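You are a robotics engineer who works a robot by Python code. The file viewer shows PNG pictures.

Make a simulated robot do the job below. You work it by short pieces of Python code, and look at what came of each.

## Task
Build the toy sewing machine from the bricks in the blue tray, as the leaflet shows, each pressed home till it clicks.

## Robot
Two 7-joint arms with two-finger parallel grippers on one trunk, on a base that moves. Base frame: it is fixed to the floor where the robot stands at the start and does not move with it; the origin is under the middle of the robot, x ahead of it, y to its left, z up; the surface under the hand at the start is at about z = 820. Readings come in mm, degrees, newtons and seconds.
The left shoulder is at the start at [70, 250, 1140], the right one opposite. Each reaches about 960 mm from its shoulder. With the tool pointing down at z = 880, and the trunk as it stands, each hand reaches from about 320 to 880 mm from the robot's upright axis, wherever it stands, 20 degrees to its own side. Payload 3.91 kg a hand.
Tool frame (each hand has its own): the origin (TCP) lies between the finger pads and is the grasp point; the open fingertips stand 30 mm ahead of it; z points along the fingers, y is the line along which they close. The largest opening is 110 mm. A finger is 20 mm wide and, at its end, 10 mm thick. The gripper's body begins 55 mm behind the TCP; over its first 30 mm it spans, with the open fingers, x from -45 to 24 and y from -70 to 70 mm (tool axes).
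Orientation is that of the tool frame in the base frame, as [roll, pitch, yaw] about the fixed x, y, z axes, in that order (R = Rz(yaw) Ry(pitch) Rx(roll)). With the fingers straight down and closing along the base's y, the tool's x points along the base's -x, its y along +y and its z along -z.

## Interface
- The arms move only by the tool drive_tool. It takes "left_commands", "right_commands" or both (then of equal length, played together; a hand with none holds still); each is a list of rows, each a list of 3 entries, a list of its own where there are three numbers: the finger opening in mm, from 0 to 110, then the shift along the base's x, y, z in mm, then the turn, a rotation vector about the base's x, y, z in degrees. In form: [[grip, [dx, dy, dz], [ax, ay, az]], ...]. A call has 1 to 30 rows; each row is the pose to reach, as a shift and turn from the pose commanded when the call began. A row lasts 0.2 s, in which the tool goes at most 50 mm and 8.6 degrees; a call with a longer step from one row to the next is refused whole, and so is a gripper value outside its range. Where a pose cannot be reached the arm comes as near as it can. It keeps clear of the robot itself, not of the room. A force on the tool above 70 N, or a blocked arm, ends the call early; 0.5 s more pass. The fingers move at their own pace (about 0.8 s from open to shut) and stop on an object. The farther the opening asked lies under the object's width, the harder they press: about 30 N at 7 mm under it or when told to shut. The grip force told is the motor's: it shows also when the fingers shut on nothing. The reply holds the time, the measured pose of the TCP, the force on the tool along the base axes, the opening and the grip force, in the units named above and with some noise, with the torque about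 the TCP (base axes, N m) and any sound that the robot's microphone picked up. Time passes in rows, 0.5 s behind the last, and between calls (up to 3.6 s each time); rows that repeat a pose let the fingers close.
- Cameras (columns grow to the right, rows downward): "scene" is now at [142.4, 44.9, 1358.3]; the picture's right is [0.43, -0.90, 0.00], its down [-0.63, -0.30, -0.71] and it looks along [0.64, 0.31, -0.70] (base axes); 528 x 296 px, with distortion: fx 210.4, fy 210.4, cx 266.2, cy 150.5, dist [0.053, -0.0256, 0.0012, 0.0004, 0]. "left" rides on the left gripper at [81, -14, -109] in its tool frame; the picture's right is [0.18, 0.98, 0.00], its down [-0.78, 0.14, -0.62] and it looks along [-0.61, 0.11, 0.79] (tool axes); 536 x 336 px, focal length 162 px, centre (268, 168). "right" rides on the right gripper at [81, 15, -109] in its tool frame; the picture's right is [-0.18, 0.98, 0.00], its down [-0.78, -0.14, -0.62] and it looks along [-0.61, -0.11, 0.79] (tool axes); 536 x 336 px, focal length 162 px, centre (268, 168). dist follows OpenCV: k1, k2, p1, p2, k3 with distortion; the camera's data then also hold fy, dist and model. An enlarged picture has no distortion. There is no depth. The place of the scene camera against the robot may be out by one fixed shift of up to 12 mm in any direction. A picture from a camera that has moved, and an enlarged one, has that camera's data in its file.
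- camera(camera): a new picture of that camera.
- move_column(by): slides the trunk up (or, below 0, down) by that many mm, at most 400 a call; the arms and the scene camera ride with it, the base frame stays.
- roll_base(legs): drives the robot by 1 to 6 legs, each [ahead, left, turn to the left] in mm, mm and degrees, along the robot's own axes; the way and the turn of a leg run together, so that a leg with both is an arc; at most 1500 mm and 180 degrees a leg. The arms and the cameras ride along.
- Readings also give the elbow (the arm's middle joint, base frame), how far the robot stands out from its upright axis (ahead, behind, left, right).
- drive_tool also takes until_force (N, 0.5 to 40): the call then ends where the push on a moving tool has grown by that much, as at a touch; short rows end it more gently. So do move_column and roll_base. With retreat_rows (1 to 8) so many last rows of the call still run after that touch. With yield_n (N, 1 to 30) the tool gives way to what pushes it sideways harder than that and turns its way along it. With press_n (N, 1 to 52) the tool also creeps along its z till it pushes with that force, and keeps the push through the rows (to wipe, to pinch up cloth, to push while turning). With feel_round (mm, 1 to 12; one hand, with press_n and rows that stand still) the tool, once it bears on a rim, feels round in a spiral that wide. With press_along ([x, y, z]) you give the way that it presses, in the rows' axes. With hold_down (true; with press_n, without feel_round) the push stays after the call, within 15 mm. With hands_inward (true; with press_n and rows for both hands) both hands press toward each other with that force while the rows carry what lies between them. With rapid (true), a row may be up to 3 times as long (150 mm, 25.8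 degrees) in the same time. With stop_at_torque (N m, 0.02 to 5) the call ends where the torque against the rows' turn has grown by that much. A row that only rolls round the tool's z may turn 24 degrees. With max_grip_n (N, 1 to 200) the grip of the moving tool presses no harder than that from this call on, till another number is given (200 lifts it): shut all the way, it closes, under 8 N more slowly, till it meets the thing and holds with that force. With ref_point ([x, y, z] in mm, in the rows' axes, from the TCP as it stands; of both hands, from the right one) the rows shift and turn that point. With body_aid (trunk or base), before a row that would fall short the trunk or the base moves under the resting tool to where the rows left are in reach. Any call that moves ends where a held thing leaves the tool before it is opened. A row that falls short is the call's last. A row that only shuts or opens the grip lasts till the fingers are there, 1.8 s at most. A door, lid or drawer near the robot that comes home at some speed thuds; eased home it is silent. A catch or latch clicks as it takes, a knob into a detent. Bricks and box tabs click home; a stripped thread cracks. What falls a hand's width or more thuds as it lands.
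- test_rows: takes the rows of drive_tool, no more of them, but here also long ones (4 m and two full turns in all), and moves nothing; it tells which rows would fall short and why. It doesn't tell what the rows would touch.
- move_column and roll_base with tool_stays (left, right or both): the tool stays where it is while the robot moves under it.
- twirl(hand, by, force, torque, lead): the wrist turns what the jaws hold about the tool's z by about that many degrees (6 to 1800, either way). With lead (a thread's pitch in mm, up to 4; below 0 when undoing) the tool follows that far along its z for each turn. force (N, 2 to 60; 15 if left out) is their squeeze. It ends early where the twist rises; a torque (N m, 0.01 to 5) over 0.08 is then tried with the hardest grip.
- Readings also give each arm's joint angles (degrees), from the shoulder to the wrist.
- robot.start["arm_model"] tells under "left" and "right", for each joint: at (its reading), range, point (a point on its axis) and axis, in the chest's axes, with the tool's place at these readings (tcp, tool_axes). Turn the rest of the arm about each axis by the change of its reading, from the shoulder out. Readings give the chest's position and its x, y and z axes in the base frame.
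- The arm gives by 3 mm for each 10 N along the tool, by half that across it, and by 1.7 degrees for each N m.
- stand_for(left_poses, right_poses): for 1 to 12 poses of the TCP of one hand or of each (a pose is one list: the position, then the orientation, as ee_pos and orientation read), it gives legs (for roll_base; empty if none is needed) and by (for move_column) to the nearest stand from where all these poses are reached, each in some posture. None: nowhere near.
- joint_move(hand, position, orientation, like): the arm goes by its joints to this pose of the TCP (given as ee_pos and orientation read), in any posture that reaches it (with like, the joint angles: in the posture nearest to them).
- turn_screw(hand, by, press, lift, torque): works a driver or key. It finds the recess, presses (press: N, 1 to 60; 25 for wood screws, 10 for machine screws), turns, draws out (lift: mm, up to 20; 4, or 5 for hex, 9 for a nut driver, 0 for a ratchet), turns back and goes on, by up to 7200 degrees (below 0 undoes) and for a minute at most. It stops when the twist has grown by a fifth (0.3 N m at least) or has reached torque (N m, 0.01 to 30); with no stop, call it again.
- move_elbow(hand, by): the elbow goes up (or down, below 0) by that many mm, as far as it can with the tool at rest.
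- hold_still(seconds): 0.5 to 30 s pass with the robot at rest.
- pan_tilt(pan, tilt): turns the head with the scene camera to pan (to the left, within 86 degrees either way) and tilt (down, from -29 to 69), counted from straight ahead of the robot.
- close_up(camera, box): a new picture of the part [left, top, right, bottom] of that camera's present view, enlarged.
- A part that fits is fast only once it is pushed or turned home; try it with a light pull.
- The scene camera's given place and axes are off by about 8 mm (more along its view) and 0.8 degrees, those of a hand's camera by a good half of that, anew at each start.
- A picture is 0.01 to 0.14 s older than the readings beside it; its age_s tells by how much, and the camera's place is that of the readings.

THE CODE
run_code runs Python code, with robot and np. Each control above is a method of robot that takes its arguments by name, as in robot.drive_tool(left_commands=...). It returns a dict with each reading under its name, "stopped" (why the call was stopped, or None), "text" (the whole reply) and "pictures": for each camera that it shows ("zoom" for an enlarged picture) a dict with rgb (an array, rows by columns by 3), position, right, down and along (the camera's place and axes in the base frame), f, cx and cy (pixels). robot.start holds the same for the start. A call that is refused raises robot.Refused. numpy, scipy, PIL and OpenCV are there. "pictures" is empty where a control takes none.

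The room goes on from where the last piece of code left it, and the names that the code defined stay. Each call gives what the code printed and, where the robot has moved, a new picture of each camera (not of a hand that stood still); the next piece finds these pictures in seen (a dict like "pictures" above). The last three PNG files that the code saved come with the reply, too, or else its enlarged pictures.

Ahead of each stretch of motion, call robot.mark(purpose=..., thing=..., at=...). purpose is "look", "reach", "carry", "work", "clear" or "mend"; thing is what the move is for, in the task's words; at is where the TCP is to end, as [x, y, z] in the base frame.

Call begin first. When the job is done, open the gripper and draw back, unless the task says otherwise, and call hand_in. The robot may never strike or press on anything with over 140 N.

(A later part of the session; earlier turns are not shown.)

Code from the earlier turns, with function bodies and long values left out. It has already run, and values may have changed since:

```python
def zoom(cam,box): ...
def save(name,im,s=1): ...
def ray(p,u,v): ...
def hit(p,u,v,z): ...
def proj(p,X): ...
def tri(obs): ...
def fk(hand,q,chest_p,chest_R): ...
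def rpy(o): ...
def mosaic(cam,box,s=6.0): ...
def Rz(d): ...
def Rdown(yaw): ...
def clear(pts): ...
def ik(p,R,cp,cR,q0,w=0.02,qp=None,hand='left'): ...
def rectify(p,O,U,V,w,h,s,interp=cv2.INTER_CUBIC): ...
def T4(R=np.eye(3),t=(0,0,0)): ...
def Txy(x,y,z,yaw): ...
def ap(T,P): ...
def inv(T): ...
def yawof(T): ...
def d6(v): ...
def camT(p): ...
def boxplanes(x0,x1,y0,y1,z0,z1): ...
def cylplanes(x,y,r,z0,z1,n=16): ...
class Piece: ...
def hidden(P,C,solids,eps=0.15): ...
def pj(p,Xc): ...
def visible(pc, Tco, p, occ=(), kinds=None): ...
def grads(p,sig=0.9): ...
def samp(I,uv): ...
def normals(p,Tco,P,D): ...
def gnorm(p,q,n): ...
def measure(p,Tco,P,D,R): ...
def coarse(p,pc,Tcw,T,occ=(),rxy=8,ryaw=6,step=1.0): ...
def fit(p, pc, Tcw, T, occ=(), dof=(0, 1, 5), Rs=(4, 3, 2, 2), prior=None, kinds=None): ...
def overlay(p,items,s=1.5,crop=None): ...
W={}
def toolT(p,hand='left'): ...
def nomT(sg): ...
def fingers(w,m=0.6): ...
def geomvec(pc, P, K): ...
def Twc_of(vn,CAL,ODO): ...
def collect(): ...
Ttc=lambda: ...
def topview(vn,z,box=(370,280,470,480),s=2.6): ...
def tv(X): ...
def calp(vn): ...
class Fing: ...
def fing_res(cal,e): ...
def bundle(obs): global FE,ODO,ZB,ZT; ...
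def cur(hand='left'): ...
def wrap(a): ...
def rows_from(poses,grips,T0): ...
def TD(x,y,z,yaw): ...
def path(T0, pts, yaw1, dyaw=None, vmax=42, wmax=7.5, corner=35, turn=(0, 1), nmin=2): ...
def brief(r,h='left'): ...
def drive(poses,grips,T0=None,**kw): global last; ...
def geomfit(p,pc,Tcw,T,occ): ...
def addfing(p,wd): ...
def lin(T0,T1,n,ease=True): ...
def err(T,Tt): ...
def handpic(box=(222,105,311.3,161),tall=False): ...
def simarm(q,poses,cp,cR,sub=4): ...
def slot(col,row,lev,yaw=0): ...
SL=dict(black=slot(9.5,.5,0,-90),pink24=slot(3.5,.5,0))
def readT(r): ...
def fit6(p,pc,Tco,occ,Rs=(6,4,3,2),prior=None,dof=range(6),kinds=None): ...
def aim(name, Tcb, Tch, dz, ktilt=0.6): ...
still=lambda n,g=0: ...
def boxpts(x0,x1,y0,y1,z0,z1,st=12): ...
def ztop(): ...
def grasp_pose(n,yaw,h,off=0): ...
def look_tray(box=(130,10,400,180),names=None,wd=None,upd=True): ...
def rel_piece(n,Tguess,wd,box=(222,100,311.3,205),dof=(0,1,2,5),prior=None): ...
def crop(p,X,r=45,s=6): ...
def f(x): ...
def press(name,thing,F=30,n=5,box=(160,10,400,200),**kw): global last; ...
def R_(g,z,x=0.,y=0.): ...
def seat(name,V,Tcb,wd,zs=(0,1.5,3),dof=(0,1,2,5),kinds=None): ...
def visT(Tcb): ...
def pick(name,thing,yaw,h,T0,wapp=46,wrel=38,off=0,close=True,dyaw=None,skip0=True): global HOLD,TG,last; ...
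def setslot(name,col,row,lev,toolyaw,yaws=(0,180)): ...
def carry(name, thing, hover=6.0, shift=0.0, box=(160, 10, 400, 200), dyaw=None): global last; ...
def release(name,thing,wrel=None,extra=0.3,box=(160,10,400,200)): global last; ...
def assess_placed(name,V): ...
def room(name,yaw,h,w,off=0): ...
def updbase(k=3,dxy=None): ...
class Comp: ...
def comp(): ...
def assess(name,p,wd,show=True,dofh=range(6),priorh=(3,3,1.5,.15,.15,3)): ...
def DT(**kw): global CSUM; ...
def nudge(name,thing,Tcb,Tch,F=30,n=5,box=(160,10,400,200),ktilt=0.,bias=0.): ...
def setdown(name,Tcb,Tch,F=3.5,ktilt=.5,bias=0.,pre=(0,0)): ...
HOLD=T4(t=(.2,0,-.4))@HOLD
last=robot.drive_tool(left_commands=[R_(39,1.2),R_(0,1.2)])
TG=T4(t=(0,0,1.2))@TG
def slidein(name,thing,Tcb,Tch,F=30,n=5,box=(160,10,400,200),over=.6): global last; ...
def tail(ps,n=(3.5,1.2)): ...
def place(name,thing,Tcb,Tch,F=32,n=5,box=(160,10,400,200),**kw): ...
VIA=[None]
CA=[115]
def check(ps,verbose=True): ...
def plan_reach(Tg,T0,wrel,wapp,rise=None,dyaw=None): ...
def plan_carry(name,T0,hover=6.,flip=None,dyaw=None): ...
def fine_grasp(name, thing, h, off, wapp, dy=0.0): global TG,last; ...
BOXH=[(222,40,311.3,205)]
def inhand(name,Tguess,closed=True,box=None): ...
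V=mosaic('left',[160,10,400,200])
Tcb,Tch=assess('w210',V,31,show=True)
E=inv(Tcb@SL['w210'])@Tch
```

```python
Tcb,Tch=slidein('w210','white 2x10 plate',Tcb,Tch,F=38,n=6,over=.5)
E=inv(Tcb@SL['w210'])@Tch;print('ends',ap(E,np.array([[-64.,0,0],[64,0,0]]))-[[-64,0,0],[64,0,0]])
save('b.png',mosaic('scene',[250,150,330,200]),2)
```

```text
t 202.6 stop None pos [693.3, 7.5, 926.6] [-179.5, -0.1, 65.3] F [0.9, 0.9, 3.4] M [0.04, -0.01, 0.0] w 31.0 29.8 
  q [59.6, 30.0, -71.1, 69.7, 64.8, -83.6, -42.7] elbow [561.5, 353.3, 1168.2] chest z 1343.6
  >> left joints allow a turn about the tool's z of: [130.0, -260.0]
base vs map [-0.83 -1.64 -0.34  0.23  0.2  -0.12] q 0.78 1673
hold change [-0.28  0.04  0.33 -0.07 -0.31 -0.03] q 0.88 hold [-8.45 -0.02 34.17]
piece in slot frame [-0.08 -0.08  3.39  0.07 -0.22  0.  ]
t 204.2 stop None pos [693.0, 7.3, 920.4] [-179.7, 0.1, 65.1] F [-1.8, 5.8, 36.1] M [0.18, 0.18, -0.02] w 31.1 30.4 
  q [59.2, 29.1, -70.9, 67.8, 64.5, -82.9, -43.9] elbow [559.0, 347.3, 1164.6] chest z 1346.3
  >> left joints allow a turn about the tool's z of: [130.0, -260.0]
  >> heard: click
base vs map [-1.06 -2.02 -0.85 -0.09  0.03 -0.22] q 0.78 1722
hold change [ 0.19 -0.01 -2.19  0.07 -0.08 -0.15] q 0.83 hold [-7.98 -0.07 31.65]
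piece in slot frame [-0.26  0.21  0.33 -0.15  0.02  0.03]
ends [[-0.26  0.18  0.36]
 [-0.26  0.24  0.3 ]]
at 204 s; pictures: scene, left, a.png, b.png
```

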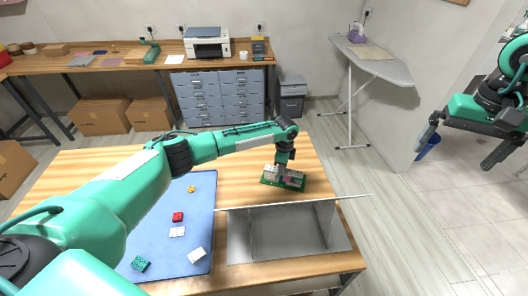

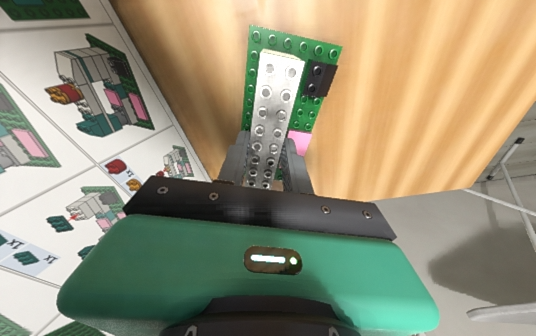

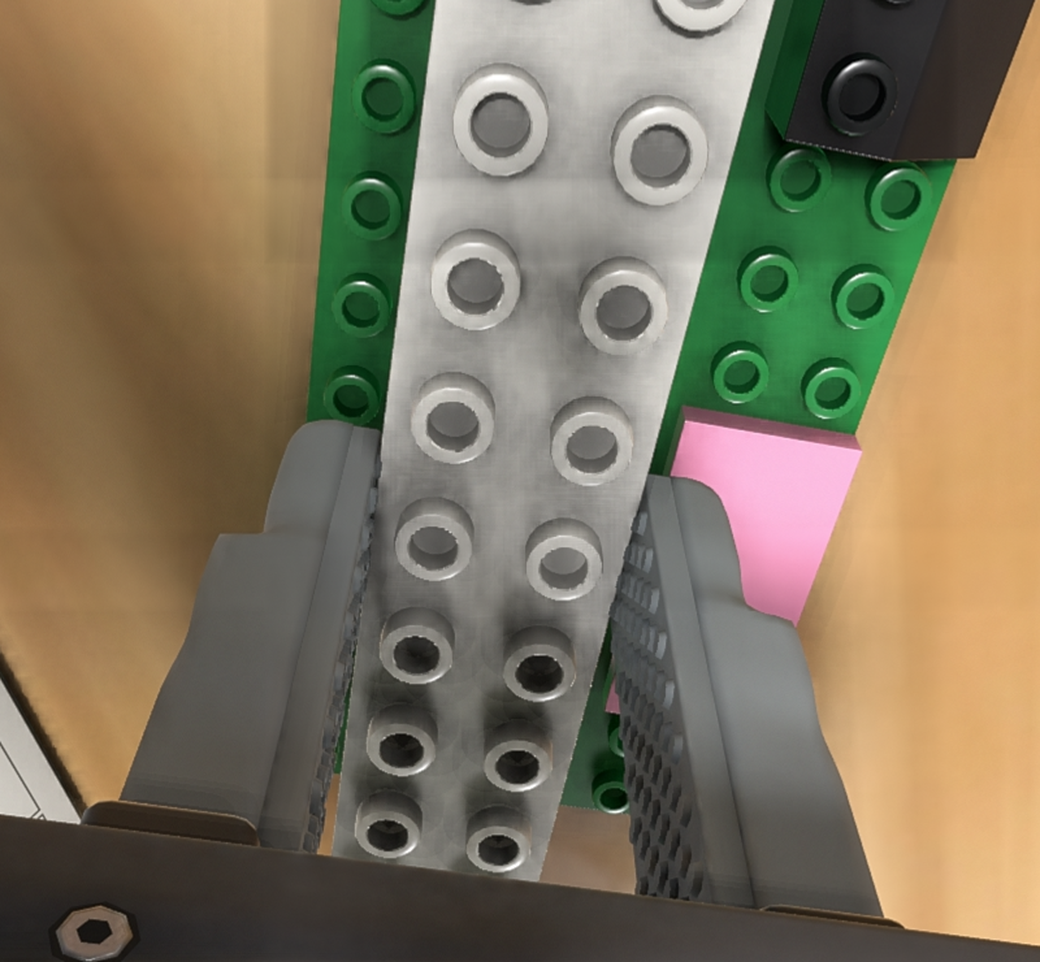

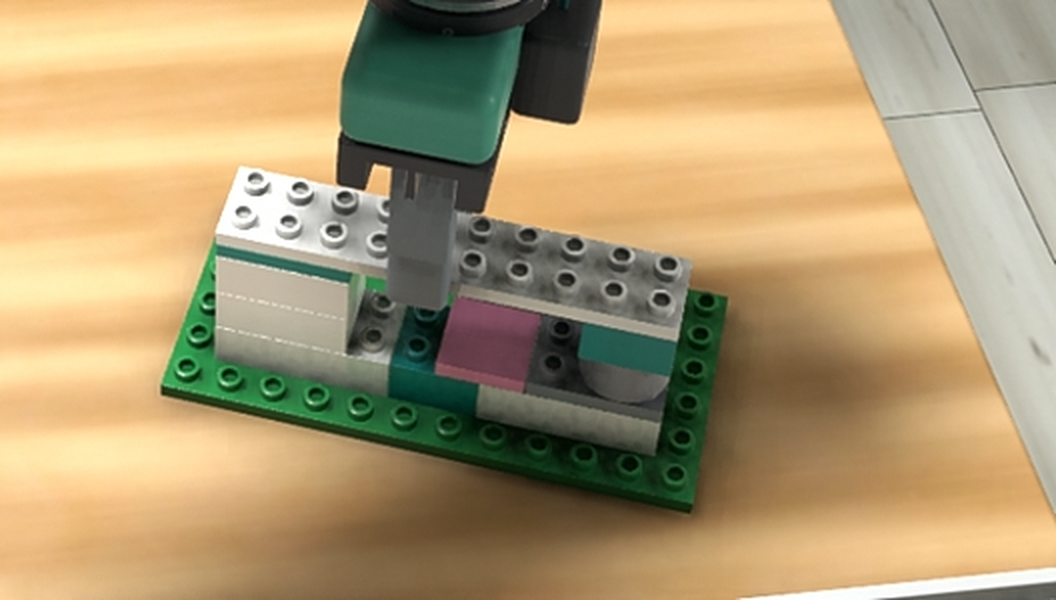

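```python
BOXH[0]=(222,90,311.3,205)
Tcb,wr=release('w210','white 2x10 plate',extra=0);updbase(4)
T0=visT(Tcb)
y=yawof(W['t23'])
if room('t23',y,7,46)>5: T=pick('t23','teal 2x3 brick',y,7,T0,wapp=46,wrel=wr)
save('b.png',mosaic('scene',[250,155,330,200]),2)
```

```text
t 205.5 stop None pos [693.1, 8.3, 919.5] [-179.7, 0.0, 65.1] F [0.1, 0.0, 1.0] M [-0.03, 0.01, 0.02] w 38.8 0.1 
  q [59.0, 29.7, -70.8, 69.2, 64.3, -83.1, -43.1] elbow [559.4, 349.3, 1164.9] chest z 1343.4
  >> left joints allow a turn about the tool's z of: [130.0, -260.0]
base vs map [-0.57 -1.33 -0.15 -0.06  0.04 -0.22] q 0.81 2757
w210 on its seat [-0.05 -0.    0.07  0.    0.    0.01] q 0.87 896
base [703.96  -6.37 818.76] 65.07
t23 57 room [(np.float64(64.2), 'wp23'), (np.float64(109.3), 'red22')]
19 rows; arm clearance 172 gripper clearance 72 joint margins [ 89.  46.  56.  16.  94.  29. 123.] max dq 7 end q [ 23.  95. -91. 123.  42. -35. -34.] [ 427.  710. 1362.]
t 211.0 stop None pos [444.6, 512.1, 860.2] [-179.8, 0.3, 57.0] F [-0.1, 0.0, 0.4] M [-0.02, -0.02, 0.01] w 30.3 29.7 
  q [22.6, 95.6, -90.0, 123.5, 41.9, -35.2, -33.8] elbow [427.5, 714.1, 1363.8] chest z 1343.3
  >> left joints allow a turn about the tool's z of: [140.0, -210.0]
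reading - aim [ 0.35  0.85  0.68 -0.14  0.33 -0.06]
t23 in tool [ 0.06 -0.01 38.36] [-179.93   -0.07    0.07] q 0.86 vs plan [ 0.06 -0.01  1.36]
at 211 s; pictures: scene, right, left, a.png, b.png
```

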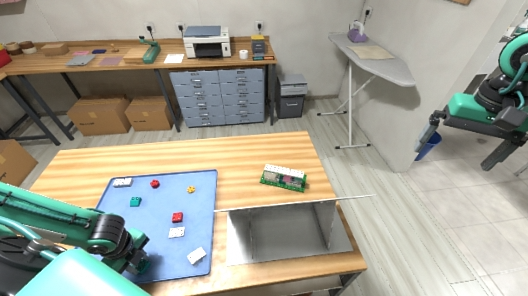

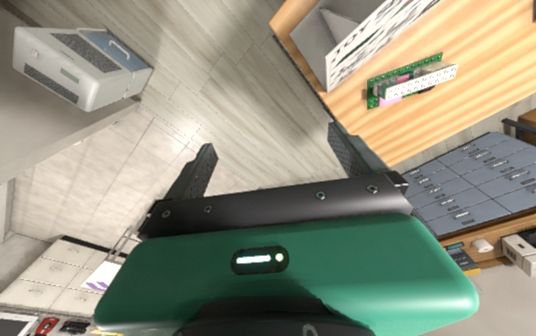

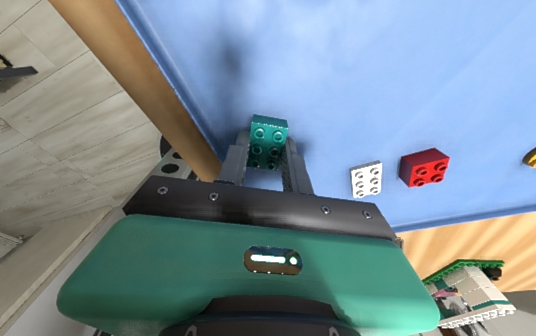

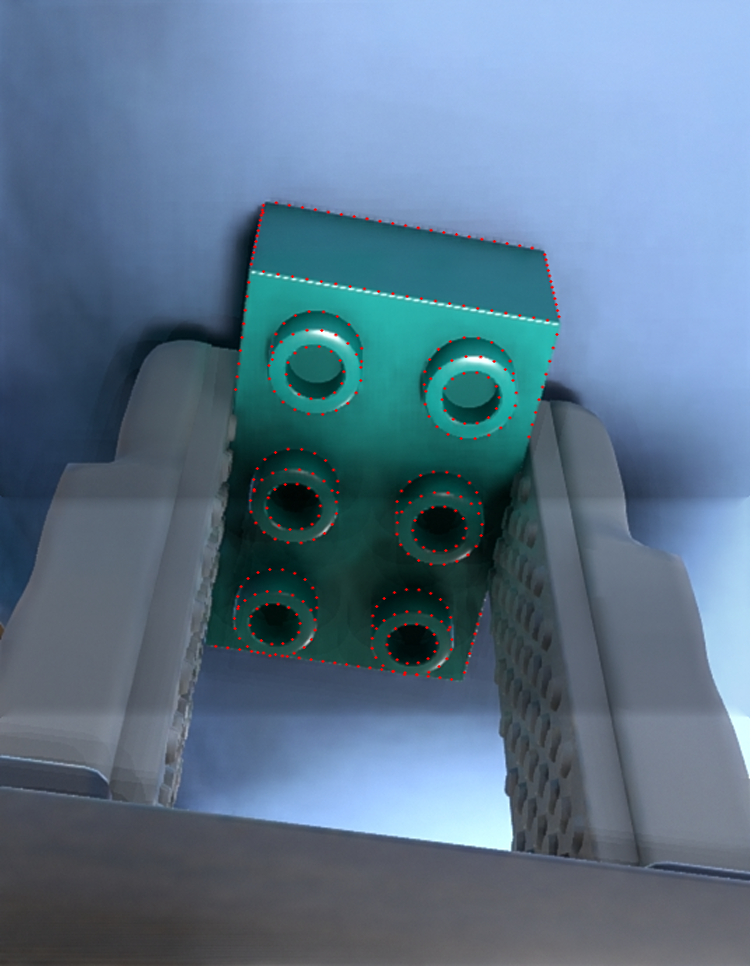

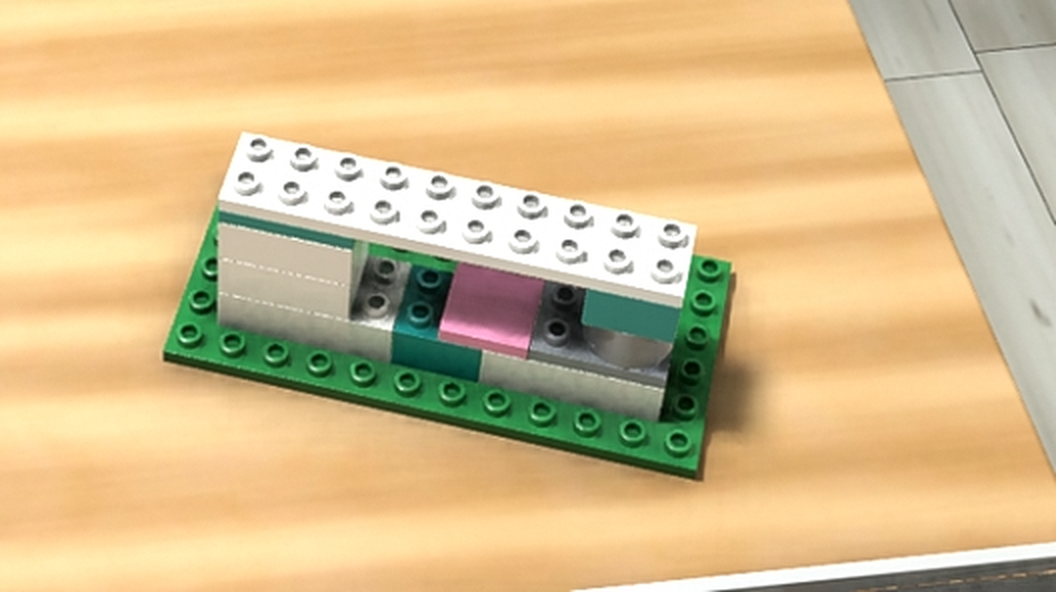

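```python
setslot('t23',2,3.5,11,65)
Tcb,Tch=carry('t23','teal 2x3 brick',hover=5)
```

```text
21 rows; arm clearance 140 gripper clearance 85 joint margins [ 89.  45.  58.  15.  93.  26. 122.] max dq 7 end q [ 61.  22. -69.  65.  62. -86. -40.] [ 550.  300. 1166.]
t 216.3 stop None pos [663.3, -50.2, 943.2] [-179.8, 0.0, 65.3] F [0.2, -0.3, -0.2] M [0.0, 0.04, -0.04] w 30.3 30.1 
  q [60.5, 23.2, -69.4, 67.8, 62.1, -86.7, -39.2] elbow [552.9, 304.9, 1166.4] chest z 1344.6
  >> left joints allow a turn about the tool's z of: [130.0, -250.0]
base vs map [-1.12 -0.67  0.01  0.09  0.24  0.1 ] q 0.85 1892
hold change [ 0.35 -0.04 -0.37 -0.02  0.05 -0.03] q 0.82 hold [ 0.41 -0.05 38.  ]
piece in slot frame [ 0.61  2.33  9.53 -0.01  0.01  0.09]
vision - aim [-1.95  1.22 -0.23 -0.01 -0.06  0.06]
at 216 s; pictures: scene, left, a.png
```

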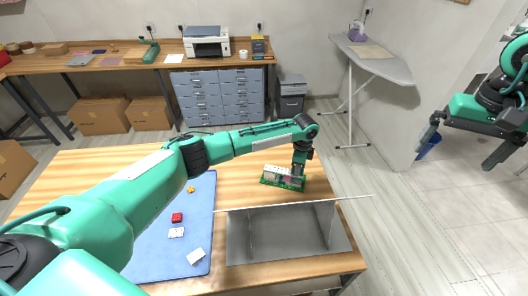

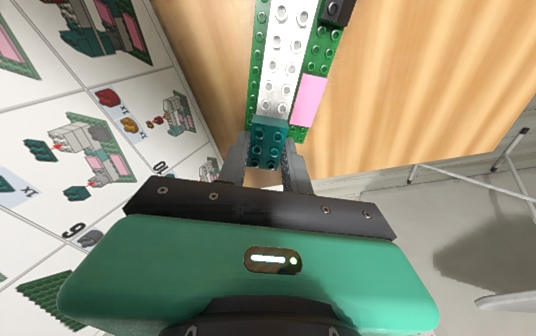

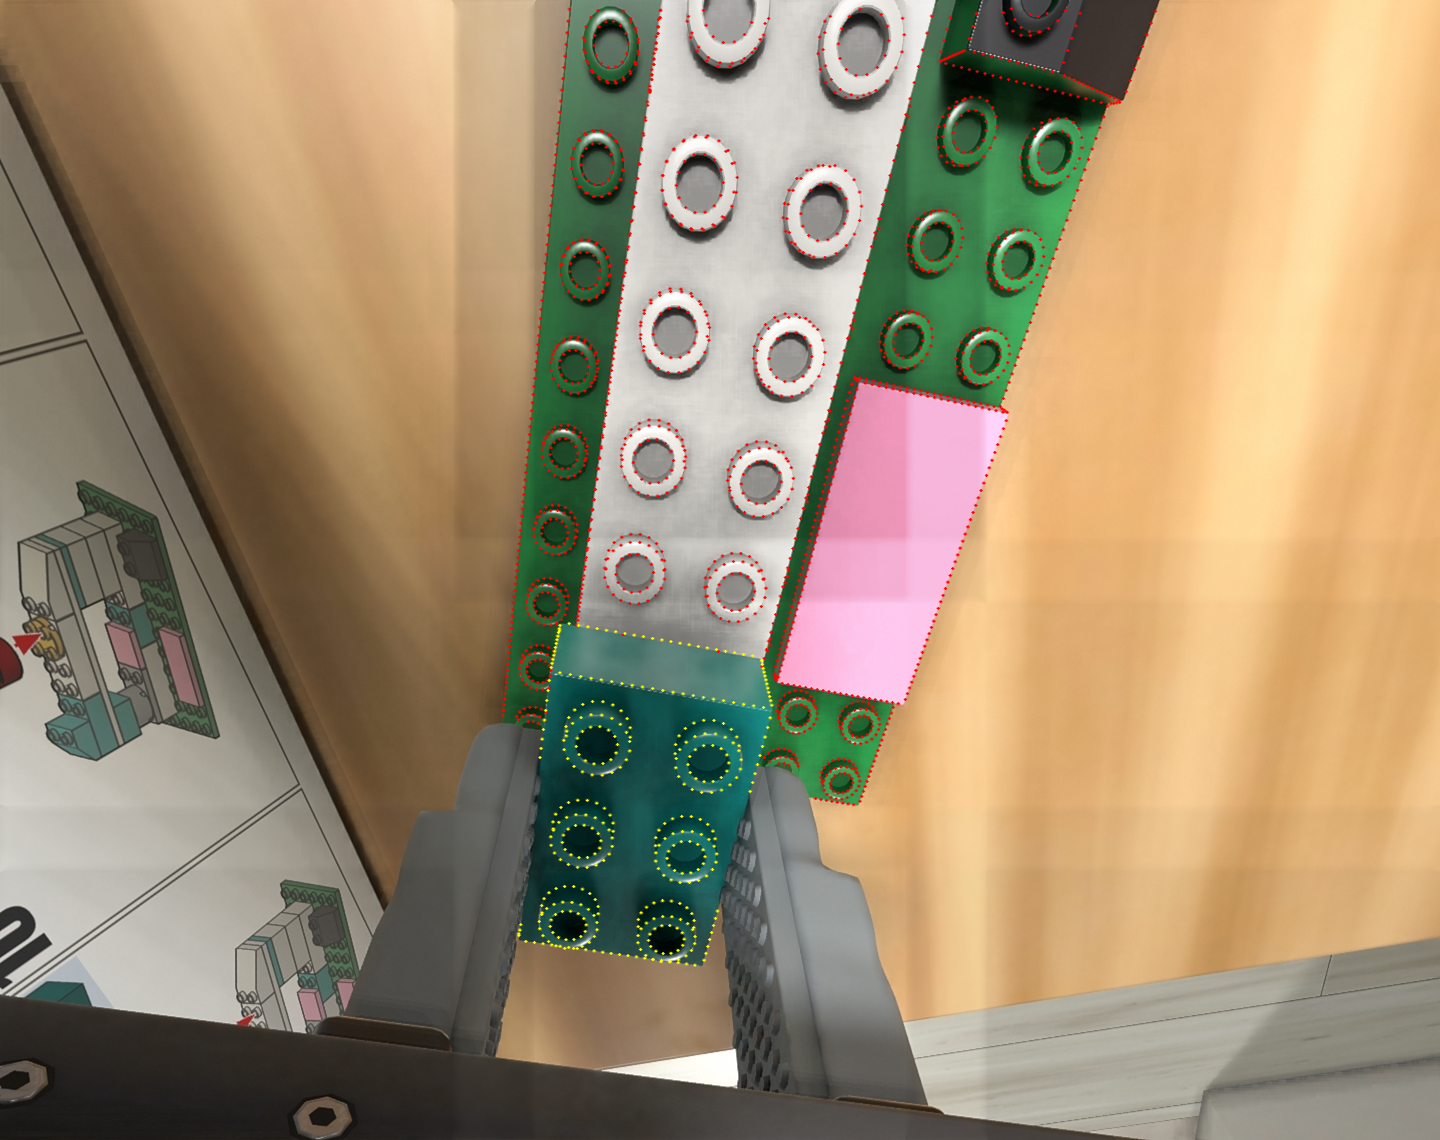

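```python
Tcb,Tch=place('t23','teal 2x3 brick',Tcb,Tch,F=30,ktilt=.3,pre=(-.5,.45))
```

```text
correction [ 1.35 -1.08 -2.74  0.    0.   -0.09]
t 218.2 stop stopped in row 7 (left hand): the force on the tool changed by as much as was asked; the commanded pose now lies on the row's line, as far along as the tool got pos [666.9, -53.4, 937.2] [-179.8, 0.2, 65.1] F [0.1, 0.0, 0.6] M [0.02, 0.02, -0.03] w 30.3 29.9 
  q [60.4, 22.4, -69.4, 66.0, 61.9, -86.0, -40.0] elbow [550.4, 299.0, 1165.6] chest z 1344.6
  >> left joints allow a turn about the tool's z of: [130.0, -250.0]
  >> stopped in row 7 (left hand): the force on the tool changed by as much as was asked; the commanded pose now lies on the row's line, as far along as the tool got
base vs map [-0.57 -1.3  -0.71 -0.06  0.27 -0.1 ] q 0.83 1793
hold change [ 0.08  0.05 -0.   -0.07 -0.09  0.08] q 0.88 hold [ 0.14  0.04 38.36]
piece in slot frame [-1.11 -1.87  3.76 -0.03  0.19 -0.02]
t 219.1 stop None pos [665.7, -50.5, 936.7] [-180.0, -0.1, 65.1] F [0.0, -1.1, 3.2] M [-0.08, 0.01, 0.04] w 30.3 30.0 
  q [60.2, 22.7, -69.4, 66.6, 61.8, -85.9, -39.8] elbow [550.7, 301.3, 1164.0] chest z 1344.6
  >> left joints allow a turn about the tool's z of: [130.0, -250.0]
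base vs map [ 0.09  0.71  0.05  0.22  0.05 -0.04] q 0.83 1774
hold change [ 0.36 -0.04 -0.38 -0.02  0.03 -0.03] q 0.84 hold [ 0.42 -0.04 37.99]
piece in slot frame [-0.1   0.08  3.24 -0.09  0.12  0.03]
t 220.3 stop None pos [666.1, -49.8, 933.9] [-179.8, 0.1, 65.2] F [-2.7, 6.0, 30.4] M [0.2, 0.18, -0.04] w 30.3 29.7 
  q [60.0, 22.0, -69.3, 64.8, 61.7, -85.4, -40.7] elbow [545.5, 299.8, 1160.9] chest z 1345.0
  >> left joints allow a turn about the tool's z of: [130.0, -250.0]
  >> heard: click
base vs map [-0.1   1.33  0.52  0.13  0.26  0.05] q 0.83 1747
hold change [ 0.37 -0.07 -0.42  0.02  0.03 -0.05] q 0.83 hold [ 0.43 -0.07 37.94]
piece in slot frame [-0.11  0.02 -0.18  0.    0.15  0.06]
at 220 s; pictures: scene, left, a.png
```

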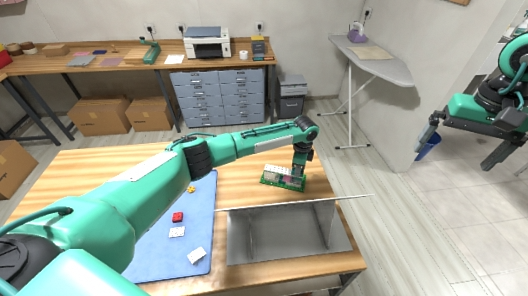

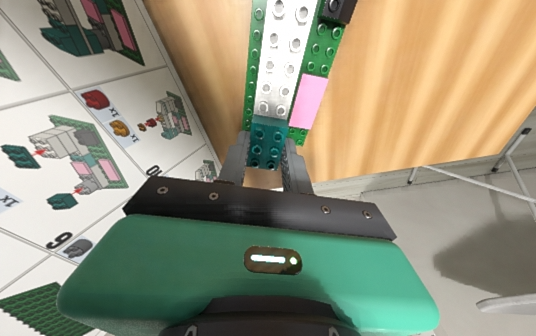

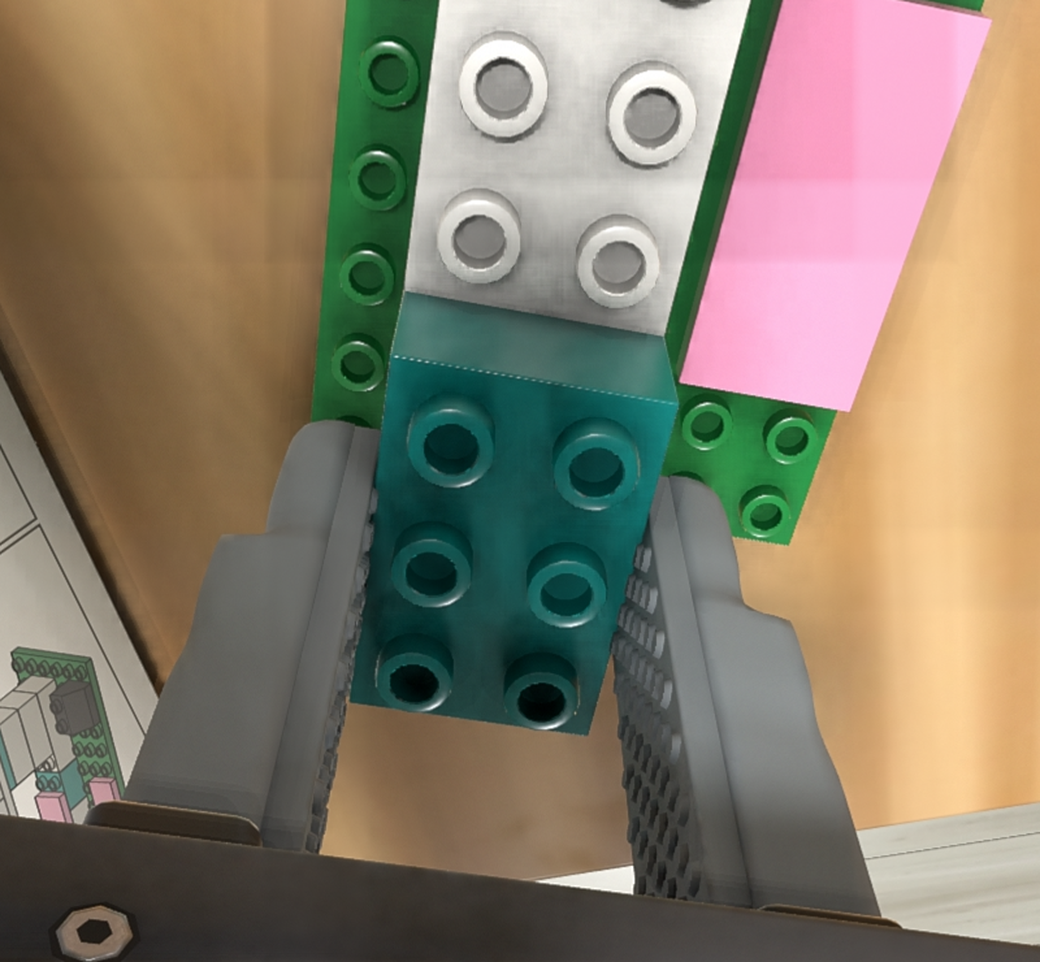

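```python
Tcb,wr=release('t23','teal 2x3 brick');updbase(4)
T0=visT(Tcb)
HE=[None]
def carry(name,thing,hover=6.,shift=0.,box=(160,10,400,200),dyaw=None):
    keep=SL[name].copy();SL[name]=T4(t=(shift,0,0))@keep
    ps,Tt=plan_carry(name,TG,hover,dyaw=dyaw);SL[name]=keep
    if not check(ps): print('NOT RUN');return None,None
    robot.mark(purpose='carry',thing=thing,at=[float(x) for x in (W['base']@keep@inv(HOLD))[:3,3]])
    r=drive(ps,0,TG);V=mosaic('left',box);out=assess(name,V,r['left_width']);HE[0]=err(visT(out[0]),ps[-1]);print('vision - aim',HE[0]);return out
def PRE():
    u=np.array([.72,-.69]);e=HE[0][:2];er=e@u;return (0.55*er-.2)*u+.2*(e-er*u)
y=yawof(W['w24A'])+180
T=pick('w24A','white 2x4 brick',y,13.5,T0,wapp=42,wrel=wr)
```

```text
t 221.4 stop None pos [666.1, -50.7, 933.1] [-179.7, 0.2, 65.2] F [0.1, 0.3, -0.4] M [0.01, -0.01, 0.0] w 38.6 0.0 
  q [59.9, 22.6, -69.1, 66.3, 61.6, -85.8, -40.0] elbow [549.4, 304.7, 1163.0] chest z 1344.7
  >> left joints allow a turn about the tool's z of: [130.0, -250.0]
base vs map [-0.38 -0.25 -0.54  0.06  0.31  0.04] q 0.83 2181
t23 on its seat [-0.06 -0.   -0.11  0.    0.    0.09] q 0.86 406
base [703.73  -6.25 818.71] 65.06
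22 rows; arm clearance 143 gripper clearance 94 joint margins [95. 46. 78. 50. 62. 26. 81.] max dq 7 end q [ 29.  77. -63.  52. 102. -57. -91.] [ 475.  659. 1254.]
t 227.1 stop None pos [788.6, 659.2, 866.8] [-179.9, -0.2, 85.5] F [0.2, 0.6, 1.7] M [0.01, -0.03, 0.01] w 30.6 30.2 
  q [29.4, 77.4, -63.4, 53.1, 101.7, -56.9, -89.9] elbow [472.5, 660.8, 1257.9] chest z 1342.7
  >> left joints allow a turn about the tool's z of: [80.0, -260.0]
reading - aim [ 0.81 -0.19  0.78  0.21  0.08 -0.26]
w24A in tool [-1.23 -0.   42.82] [-179.95    0.26 -179.92] q 0.75 vs plan [-1.23 -0.   -0.68]
at 227 s; pictures: scene, left, a.png
```

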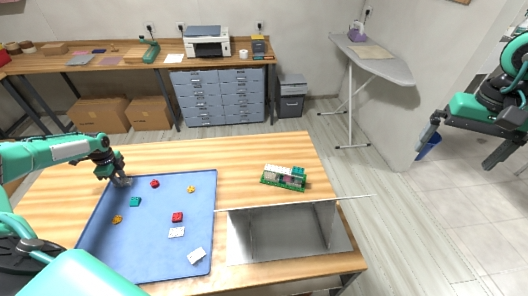

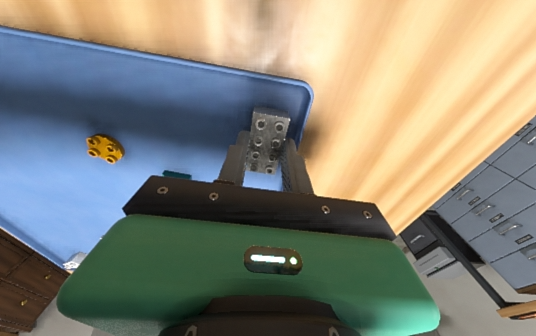

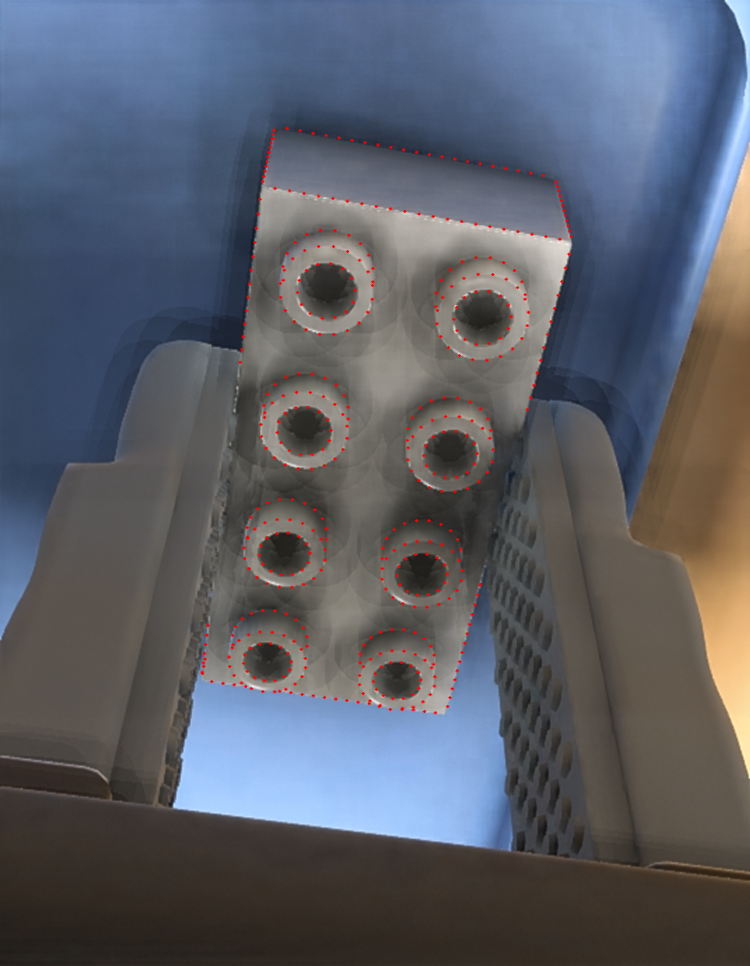

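```python
setslot('w24A',5.5,3.5,11,65)
Tcb,Tch=carry('w24A','white 2x4 brick',hover=5,shift=4)
```

```text
22 rows; arm clearance 168 gripper clearance 113 joint margins [96. 52. 80. 52. 62. 24. 83.] max dq 7 end q [ 59.  29. -67.  71.  63. -87. -43.] [ 560.  351. 1166.]
t 231.9 stop None pos [690.5, 5.2, 946.5] [-180.0, -0.1, 65.0] F [-0.3, 0.2, 0.2] M [0.0, 0.01, -0.01] w 30.6 29.5 
  q [58.2, 29.7, -66.1, 72.0, 61.9, -87.6, -42.6] elbow [559.0, 354.4, 1163.1] chest z 1344.5
  >> left joints allow a turn about the tool's z of: [130.0, -260.0]
base vs map [ 0.15 -0.17  0.7  -0.02  0.05 -0.08] q 0.79 2268
hold change [-0.2  -0.02  0.11  0.05 -0.26 -0.02] q 0.85 hold [-1.43 -0.02 42.94]
piece in slot frame [-3.45 -1.12  7.34  0.04 -0.38 -0.04]
vision - aim [-1.16  0.25 -1.95  0.11 -0.09 -0.06]
at 232 s; pictures: scene, left, a.png
```

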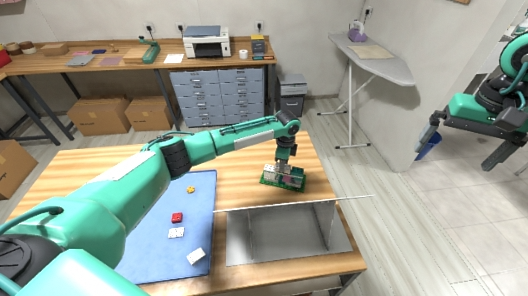

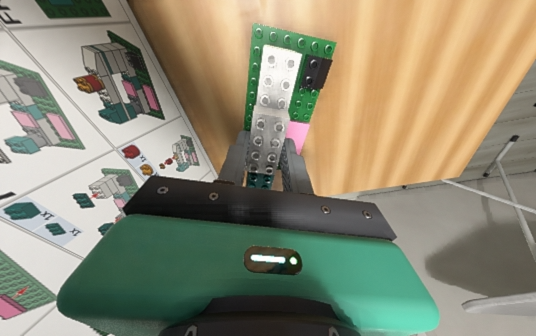

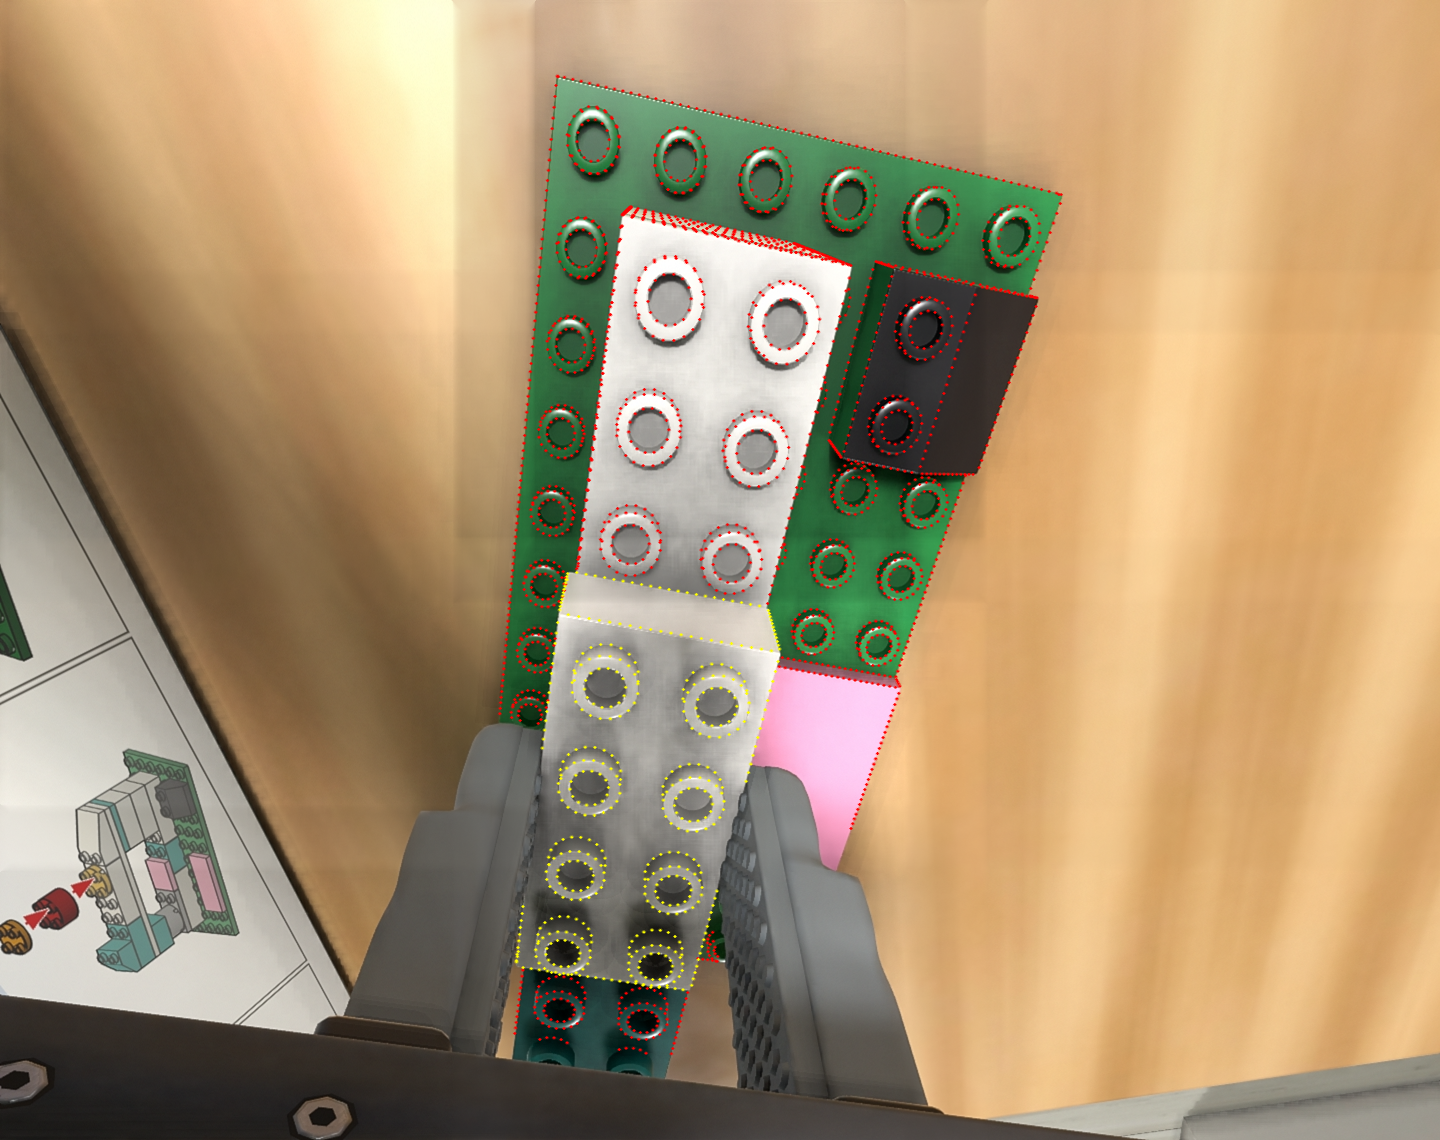

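```python
Tcb,Tch=place('w24A','white 2x4 brick',Tcb,Tch,F=31,ktilt=.4,bias=.2,pre=PRE())
```

```text
correction [-1.03 -3.1  -0.54  0.15 -0.05  0.04]
t 233.6 stop stopped in row 6 (left hand): the force on the tool changed by as much as was asked; the commanded pose now lies on the row's line, as far along as the tool got pos [691.6, 2.2, 942.8] [-179.9, -0.1, 65.0] F [-0.7, -0.1, 1.1] M [-0.01, 0.0, -0.04] w 30.6 30.1 
  q [58.1, 29.2, -66.1, 71.2, 61.7, -87.3, -42.8] elbow [558.6, 350.6, 1161.6] chest z 1344.5
  >> left joints allow a turn about the tool's z of: [130.0, -260.0]
  >> stopped in row 6 (left hand): the force on the tool changed by as much as was asked; the commanded pose now lies on the row's line, as far along as the tool got
base vs map [ 0.97 -0.42  0.13  0.09  0.08 -0.05] q 0.78 2226
hold change [-0.18 -0.03  0.09  0.07 -0.25 -0.02] q 0.82 hold [-1.41 -0.04 42.92]
piece in slot frame [-1.24  0.1   4.21 -0.   -0.46 -0.07]
t 234.8 stop None pos [689.5, 2.1, 941.8] [-179.8, -0.3, 65.2] F [-0.3, 1.2, 3.8] M [0.04, 0.01, -0.03] w 30.6 29.8 
  q [58.1, 28.9, -66.2, 71.0, 61.5, -87.3, -42.7] elbow [555.1, 349.7, 1160.6] chest z 1343.9
  >> left joints allow a turn about the tool's z of: [130.0, -260.0]
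base vs map [-0.61  0.95 -0.04  0.17  0.18  0.01] q 0.86 2221
hold change [-0.2  -0.03  0.12  0.05 -0.25 -0.03] q 0.82 hold [-1.43 -0.03 42.94]
piece in slot frame [ 0.11  0.02  3.32  0.03 -0.29  0.07]
t 236.0 stop None pos [689.7, 1.3, 937.6] [-179.9, -0.3, 65.0] F [-2.4, 4.8, 30.2] M [0.28, 0.15, 0.01] w 30.6 30.5 
  q [57.9, 28.3, -66.2, 69.6, 61.2, -86.9, -43.4] elbow [555.3, 342.2, 1161.3] chest z 1346.3
  >> left joints allow a turn about the tool's z of: [130.0, -260.0]
  >> heard: click
base vs map [-0.49 -0.13 -0.83  0.02  0.24 -0.18] q 0.83 2114
hold change [-0.16 -0.05  0.04  0.1  -0.28 -0.05] q 0.85 hold [-1.39 -0.06 42.86]
piece in slot frame [ 0.07  0.06 -0.02  0.07 -0.15  0.09]
at 236 s; pictures: scene, left, a.png
```

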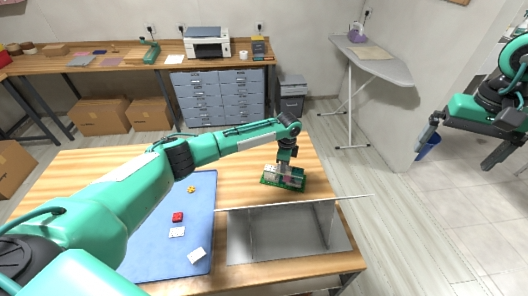

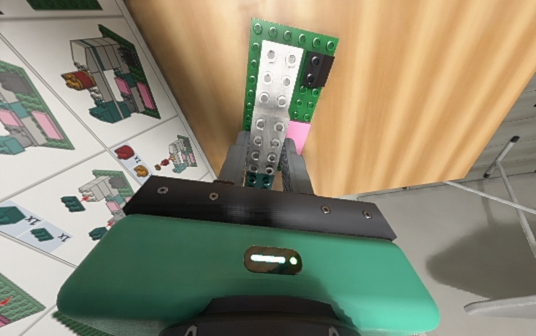

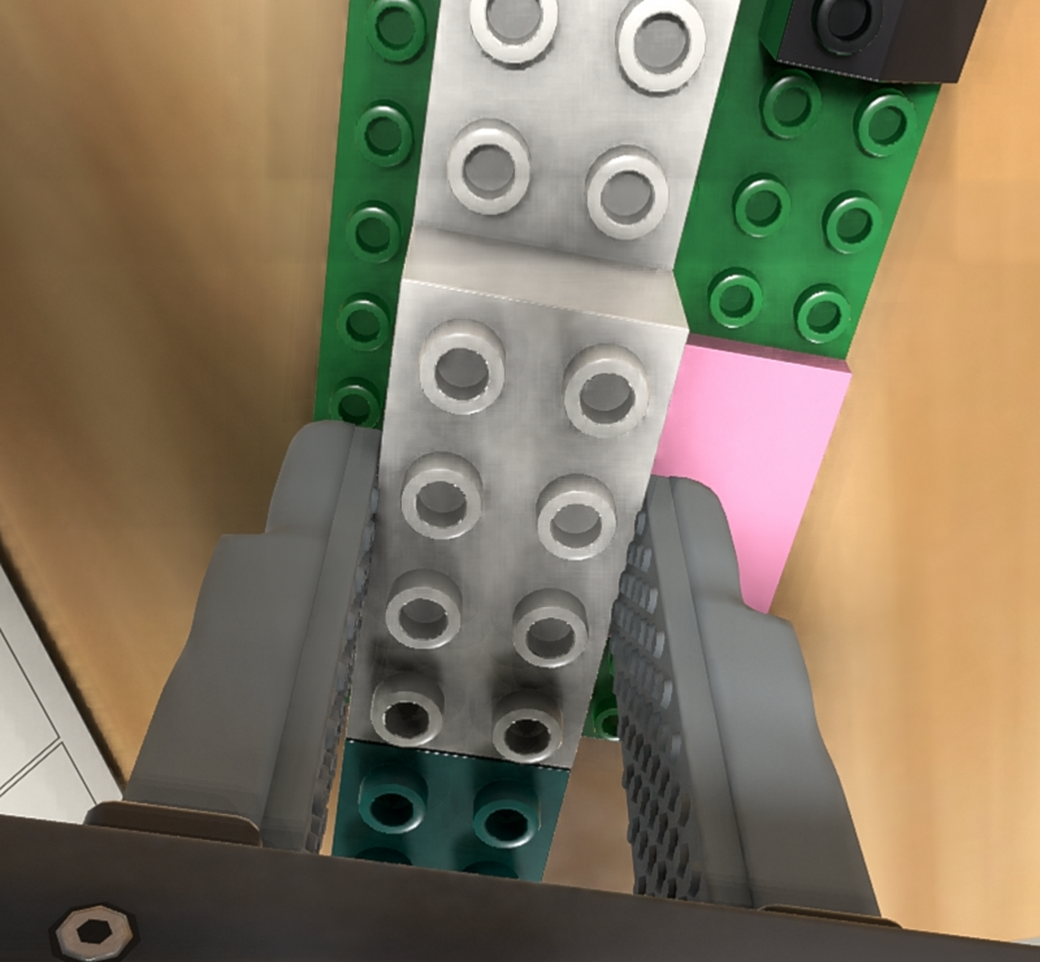

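```python
Tcb,wr=release('w24A','white 2x4 brick');updbase(4)
T0=visT(Tcb)
y=yawof(W['wslope'])+180;VIA[0]=[(660,352)];CA[0]=85
if room('wslope',y,5,46)>5: T=pick('wslope','white 2x3 slope',y,5,T0,wapp=46,wrel=wr,off=1)
```

```text
t 237.1 stop None pos [687.9, 0.4, 937.3] [180.0, -0.3, 65.1] F [-0.2, 0.3, 0.0] M [0.02, 0.0, 0.0] w 38.3 0.0 
  q [57.7, 28.8, -66.1, 71.0, 61.1, -87.2, -42.5] elbow [555.4, 345.0, 1161.4] chest z 1345.4
  >> left joints allow a turn about the tool's z of: [130.0, -260.0]
base vs map [-0.95 -0.91  0.08 -0.11  0.13 -0.07] q 0.82 2805
w24A on its seat [-0.03  0.01  0.07  0.    0.    0.03] q 0.84 538
base [703.45  -6.38 818.66] 64.99
wslope 125 room [(np.float64(55.0), 'wp23'), (np.float64(105.2), 'red22')]
18 rows; arm clearance 94 gripper clearance 29 joint margins [ 81.  52.  80.  12.  93.  25. 129.] max dq 11 end q [ 15.  74. -67. 127.  43. -63.  40.] [ 455.  666. 1226.]
t 242.0 stop None pos [439.5, 342.6, 858.1] [-179.8, 0.1, 124.7] F [0.0, 0.0, -0.1] M [-0.01, -0.02, 0.01] w 30.8 30.4 
  q [15.3, 74.2, -67.0, 127.1, 42.4, -63.5, 40.4] elbow [453.6, 669.6, 1227.5] chest z 1346.2
  >> left joints allow a turn about the tool's z of: [220.0, -220.0]
reading - aim [-0.19  0.91  0.58 -0.2   0.11 -0.08]
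wslope in tool [-1.41 -0.05 34.77] [179.92   0.13 179.61] q 0.66 vs plan [-0.41 -0.05 -0.23]
at 242 s; pictures: scene, left, a.png
```

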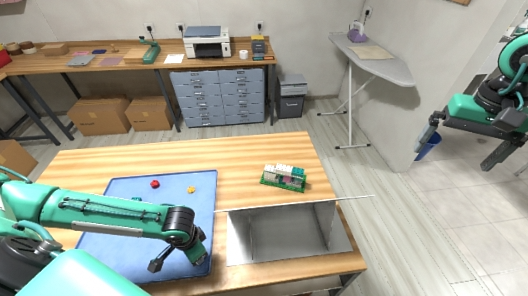

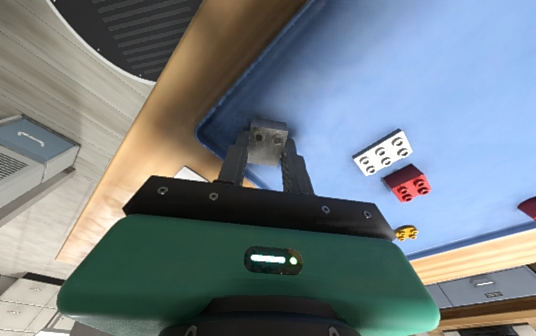

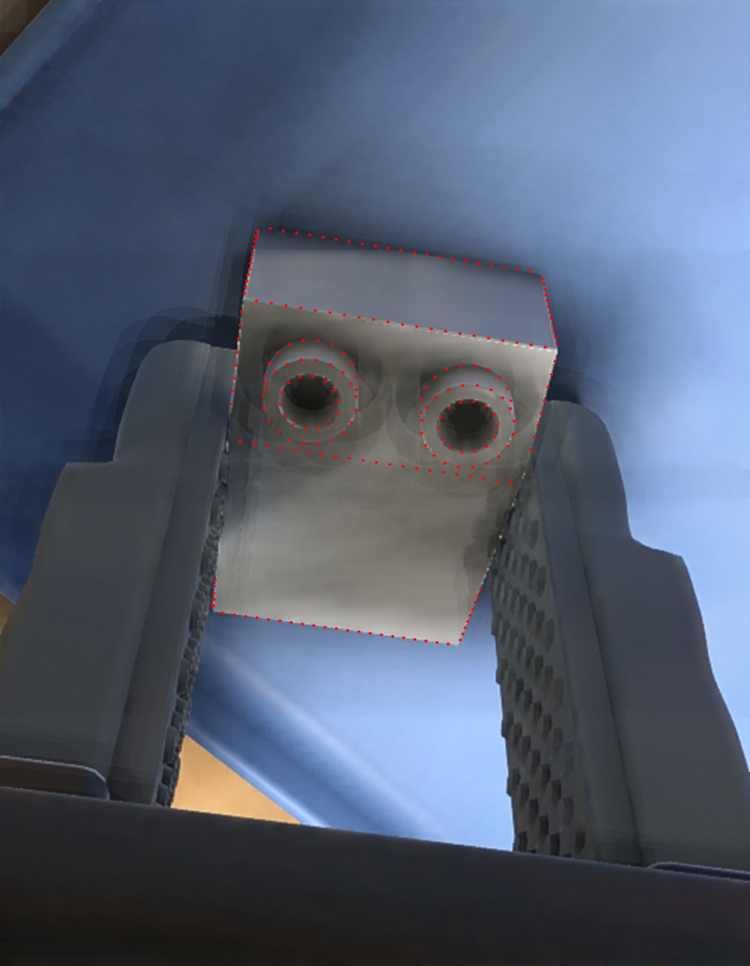

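```python
print({k:(np.round(v[:3,3],1),round(yawof(v),1)) for k,v in SL.items()})
print({k:(np.round(v[:3,3],1),round(yawof(v),1)) for k,v in W.items()})
print(last['left_joint angles'])
```

```text
{'black': (array([ 64. , -32. ,   6.4]), np.float64(-90.0)), 'pink24': (array([-32. , -32. ,   6.4]), np.float64(180.0)), 'w24B': (array([-48. ,  16. ,   6.4]), np.float64(0.0)), 't22A': (array([ 0. , 16. ,  6.4]), np.float64(180.0)), 'w24C': (array([48. , 16. ,  6.4]), np.float64(0.0)), 'g23': (array([-56. ,  16. ,  25.6]), np.float64(0.0)), 'pink22': (array([-16. ,  16. ,  25.6]), np.float64(180.0)), 'w23A': (array([56. , 16. , 25.6]), np.float64(0.0)), 'greyR': (array([-64.,  16.,  32.]), np.float64(180.0)), 'w23B': (array([56. , 16. , 44.8]), np.float64(0.0)), 't22B': (array([-64. ,  16. ,  51.2]), np.float64(180.0)), 'tp23': (array([56., 16., 64.]), np.float64(0.0)), 'w210': (array([ 0. , 16. , 70.4]), np.float64(180.0)), 't23': (array([-56. ,  16. ,  76.8]), np.float64(0.0)), 'w24A': (array([ 0. , 16. , 76.8]), np.float64(180.0))}
{'w24A': (array([789. , 659.1, 821.3]), np.float64(-94.2)), 't22A': (array([754.1, 588. , 821.3]), np.float64(-63.1)), 'redR': (array([759.7, 529.6, 821.3]), np.float64(-119.8)), 'pink24': (array([763.1, 462.6, 821.3]), np.float64(-83.7)), 'greyR': (array([677.4, 681.9, 821.3]), np.float64(-120.1)), 'yelA': (array([620.3, 631.8, 821.3]), np.float64(-116.1)), 'w210': (array([544.9, 693.7, 821.3]), np.float64(-2.4)), 'w23A': (array([592.4, 542.5, 821.3]), np.float64(30.6)), 'w24B': (array([694.6, 451. , 821.3]), np.float64(38.6)), 'red22': (array([588.5, 419. , 821.3]), np.float64(-91.3)), 'w24C': (array([502.1, 592.8, 821.3]), np.float64(3.3)), 'g23': (array([530.3, 481.2, 821.3]), np.float64(31.3)), 'wp23': (array([534.5, 415.7, 821.3]), np.float64(-91.9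)), 't23': (array([445.5, 511. , 821.3]), np.float64(57.1)), 't22B': (array([429.1, 449.1, 821.3]), np.float64(-93.5)), 'pink22': (array([481.6, 420.7, 821.3]), np.float64(-43.6)), 'tp23': (array([544.9, 317.3, 821.3]), np.float64(-5.4)), 'black': (array([439.5, 631.3, 821.3]), np.float64(-106.1)), 'tslope': (array([685.3, 586.6, 821.3]), np.float64(171.4)), 'wslope': (array([441.5, 340.6, 821.3]), np.float64(-55.2)), 'w23B': (array([708.2, 315. , 821.3]), np.float64(154.2)), 'yelB': (array([711. , 382.9, 821.3]), np.float64(156.5)), 'base': (array([703.5,  -6.4, 818.7]), np.float64(65.0))}
[15.3, 74.2, -67.0, 127.1, 42.4, -63.5, 40.4]
at 242 s; pictures: none, as the robot has not moved
```

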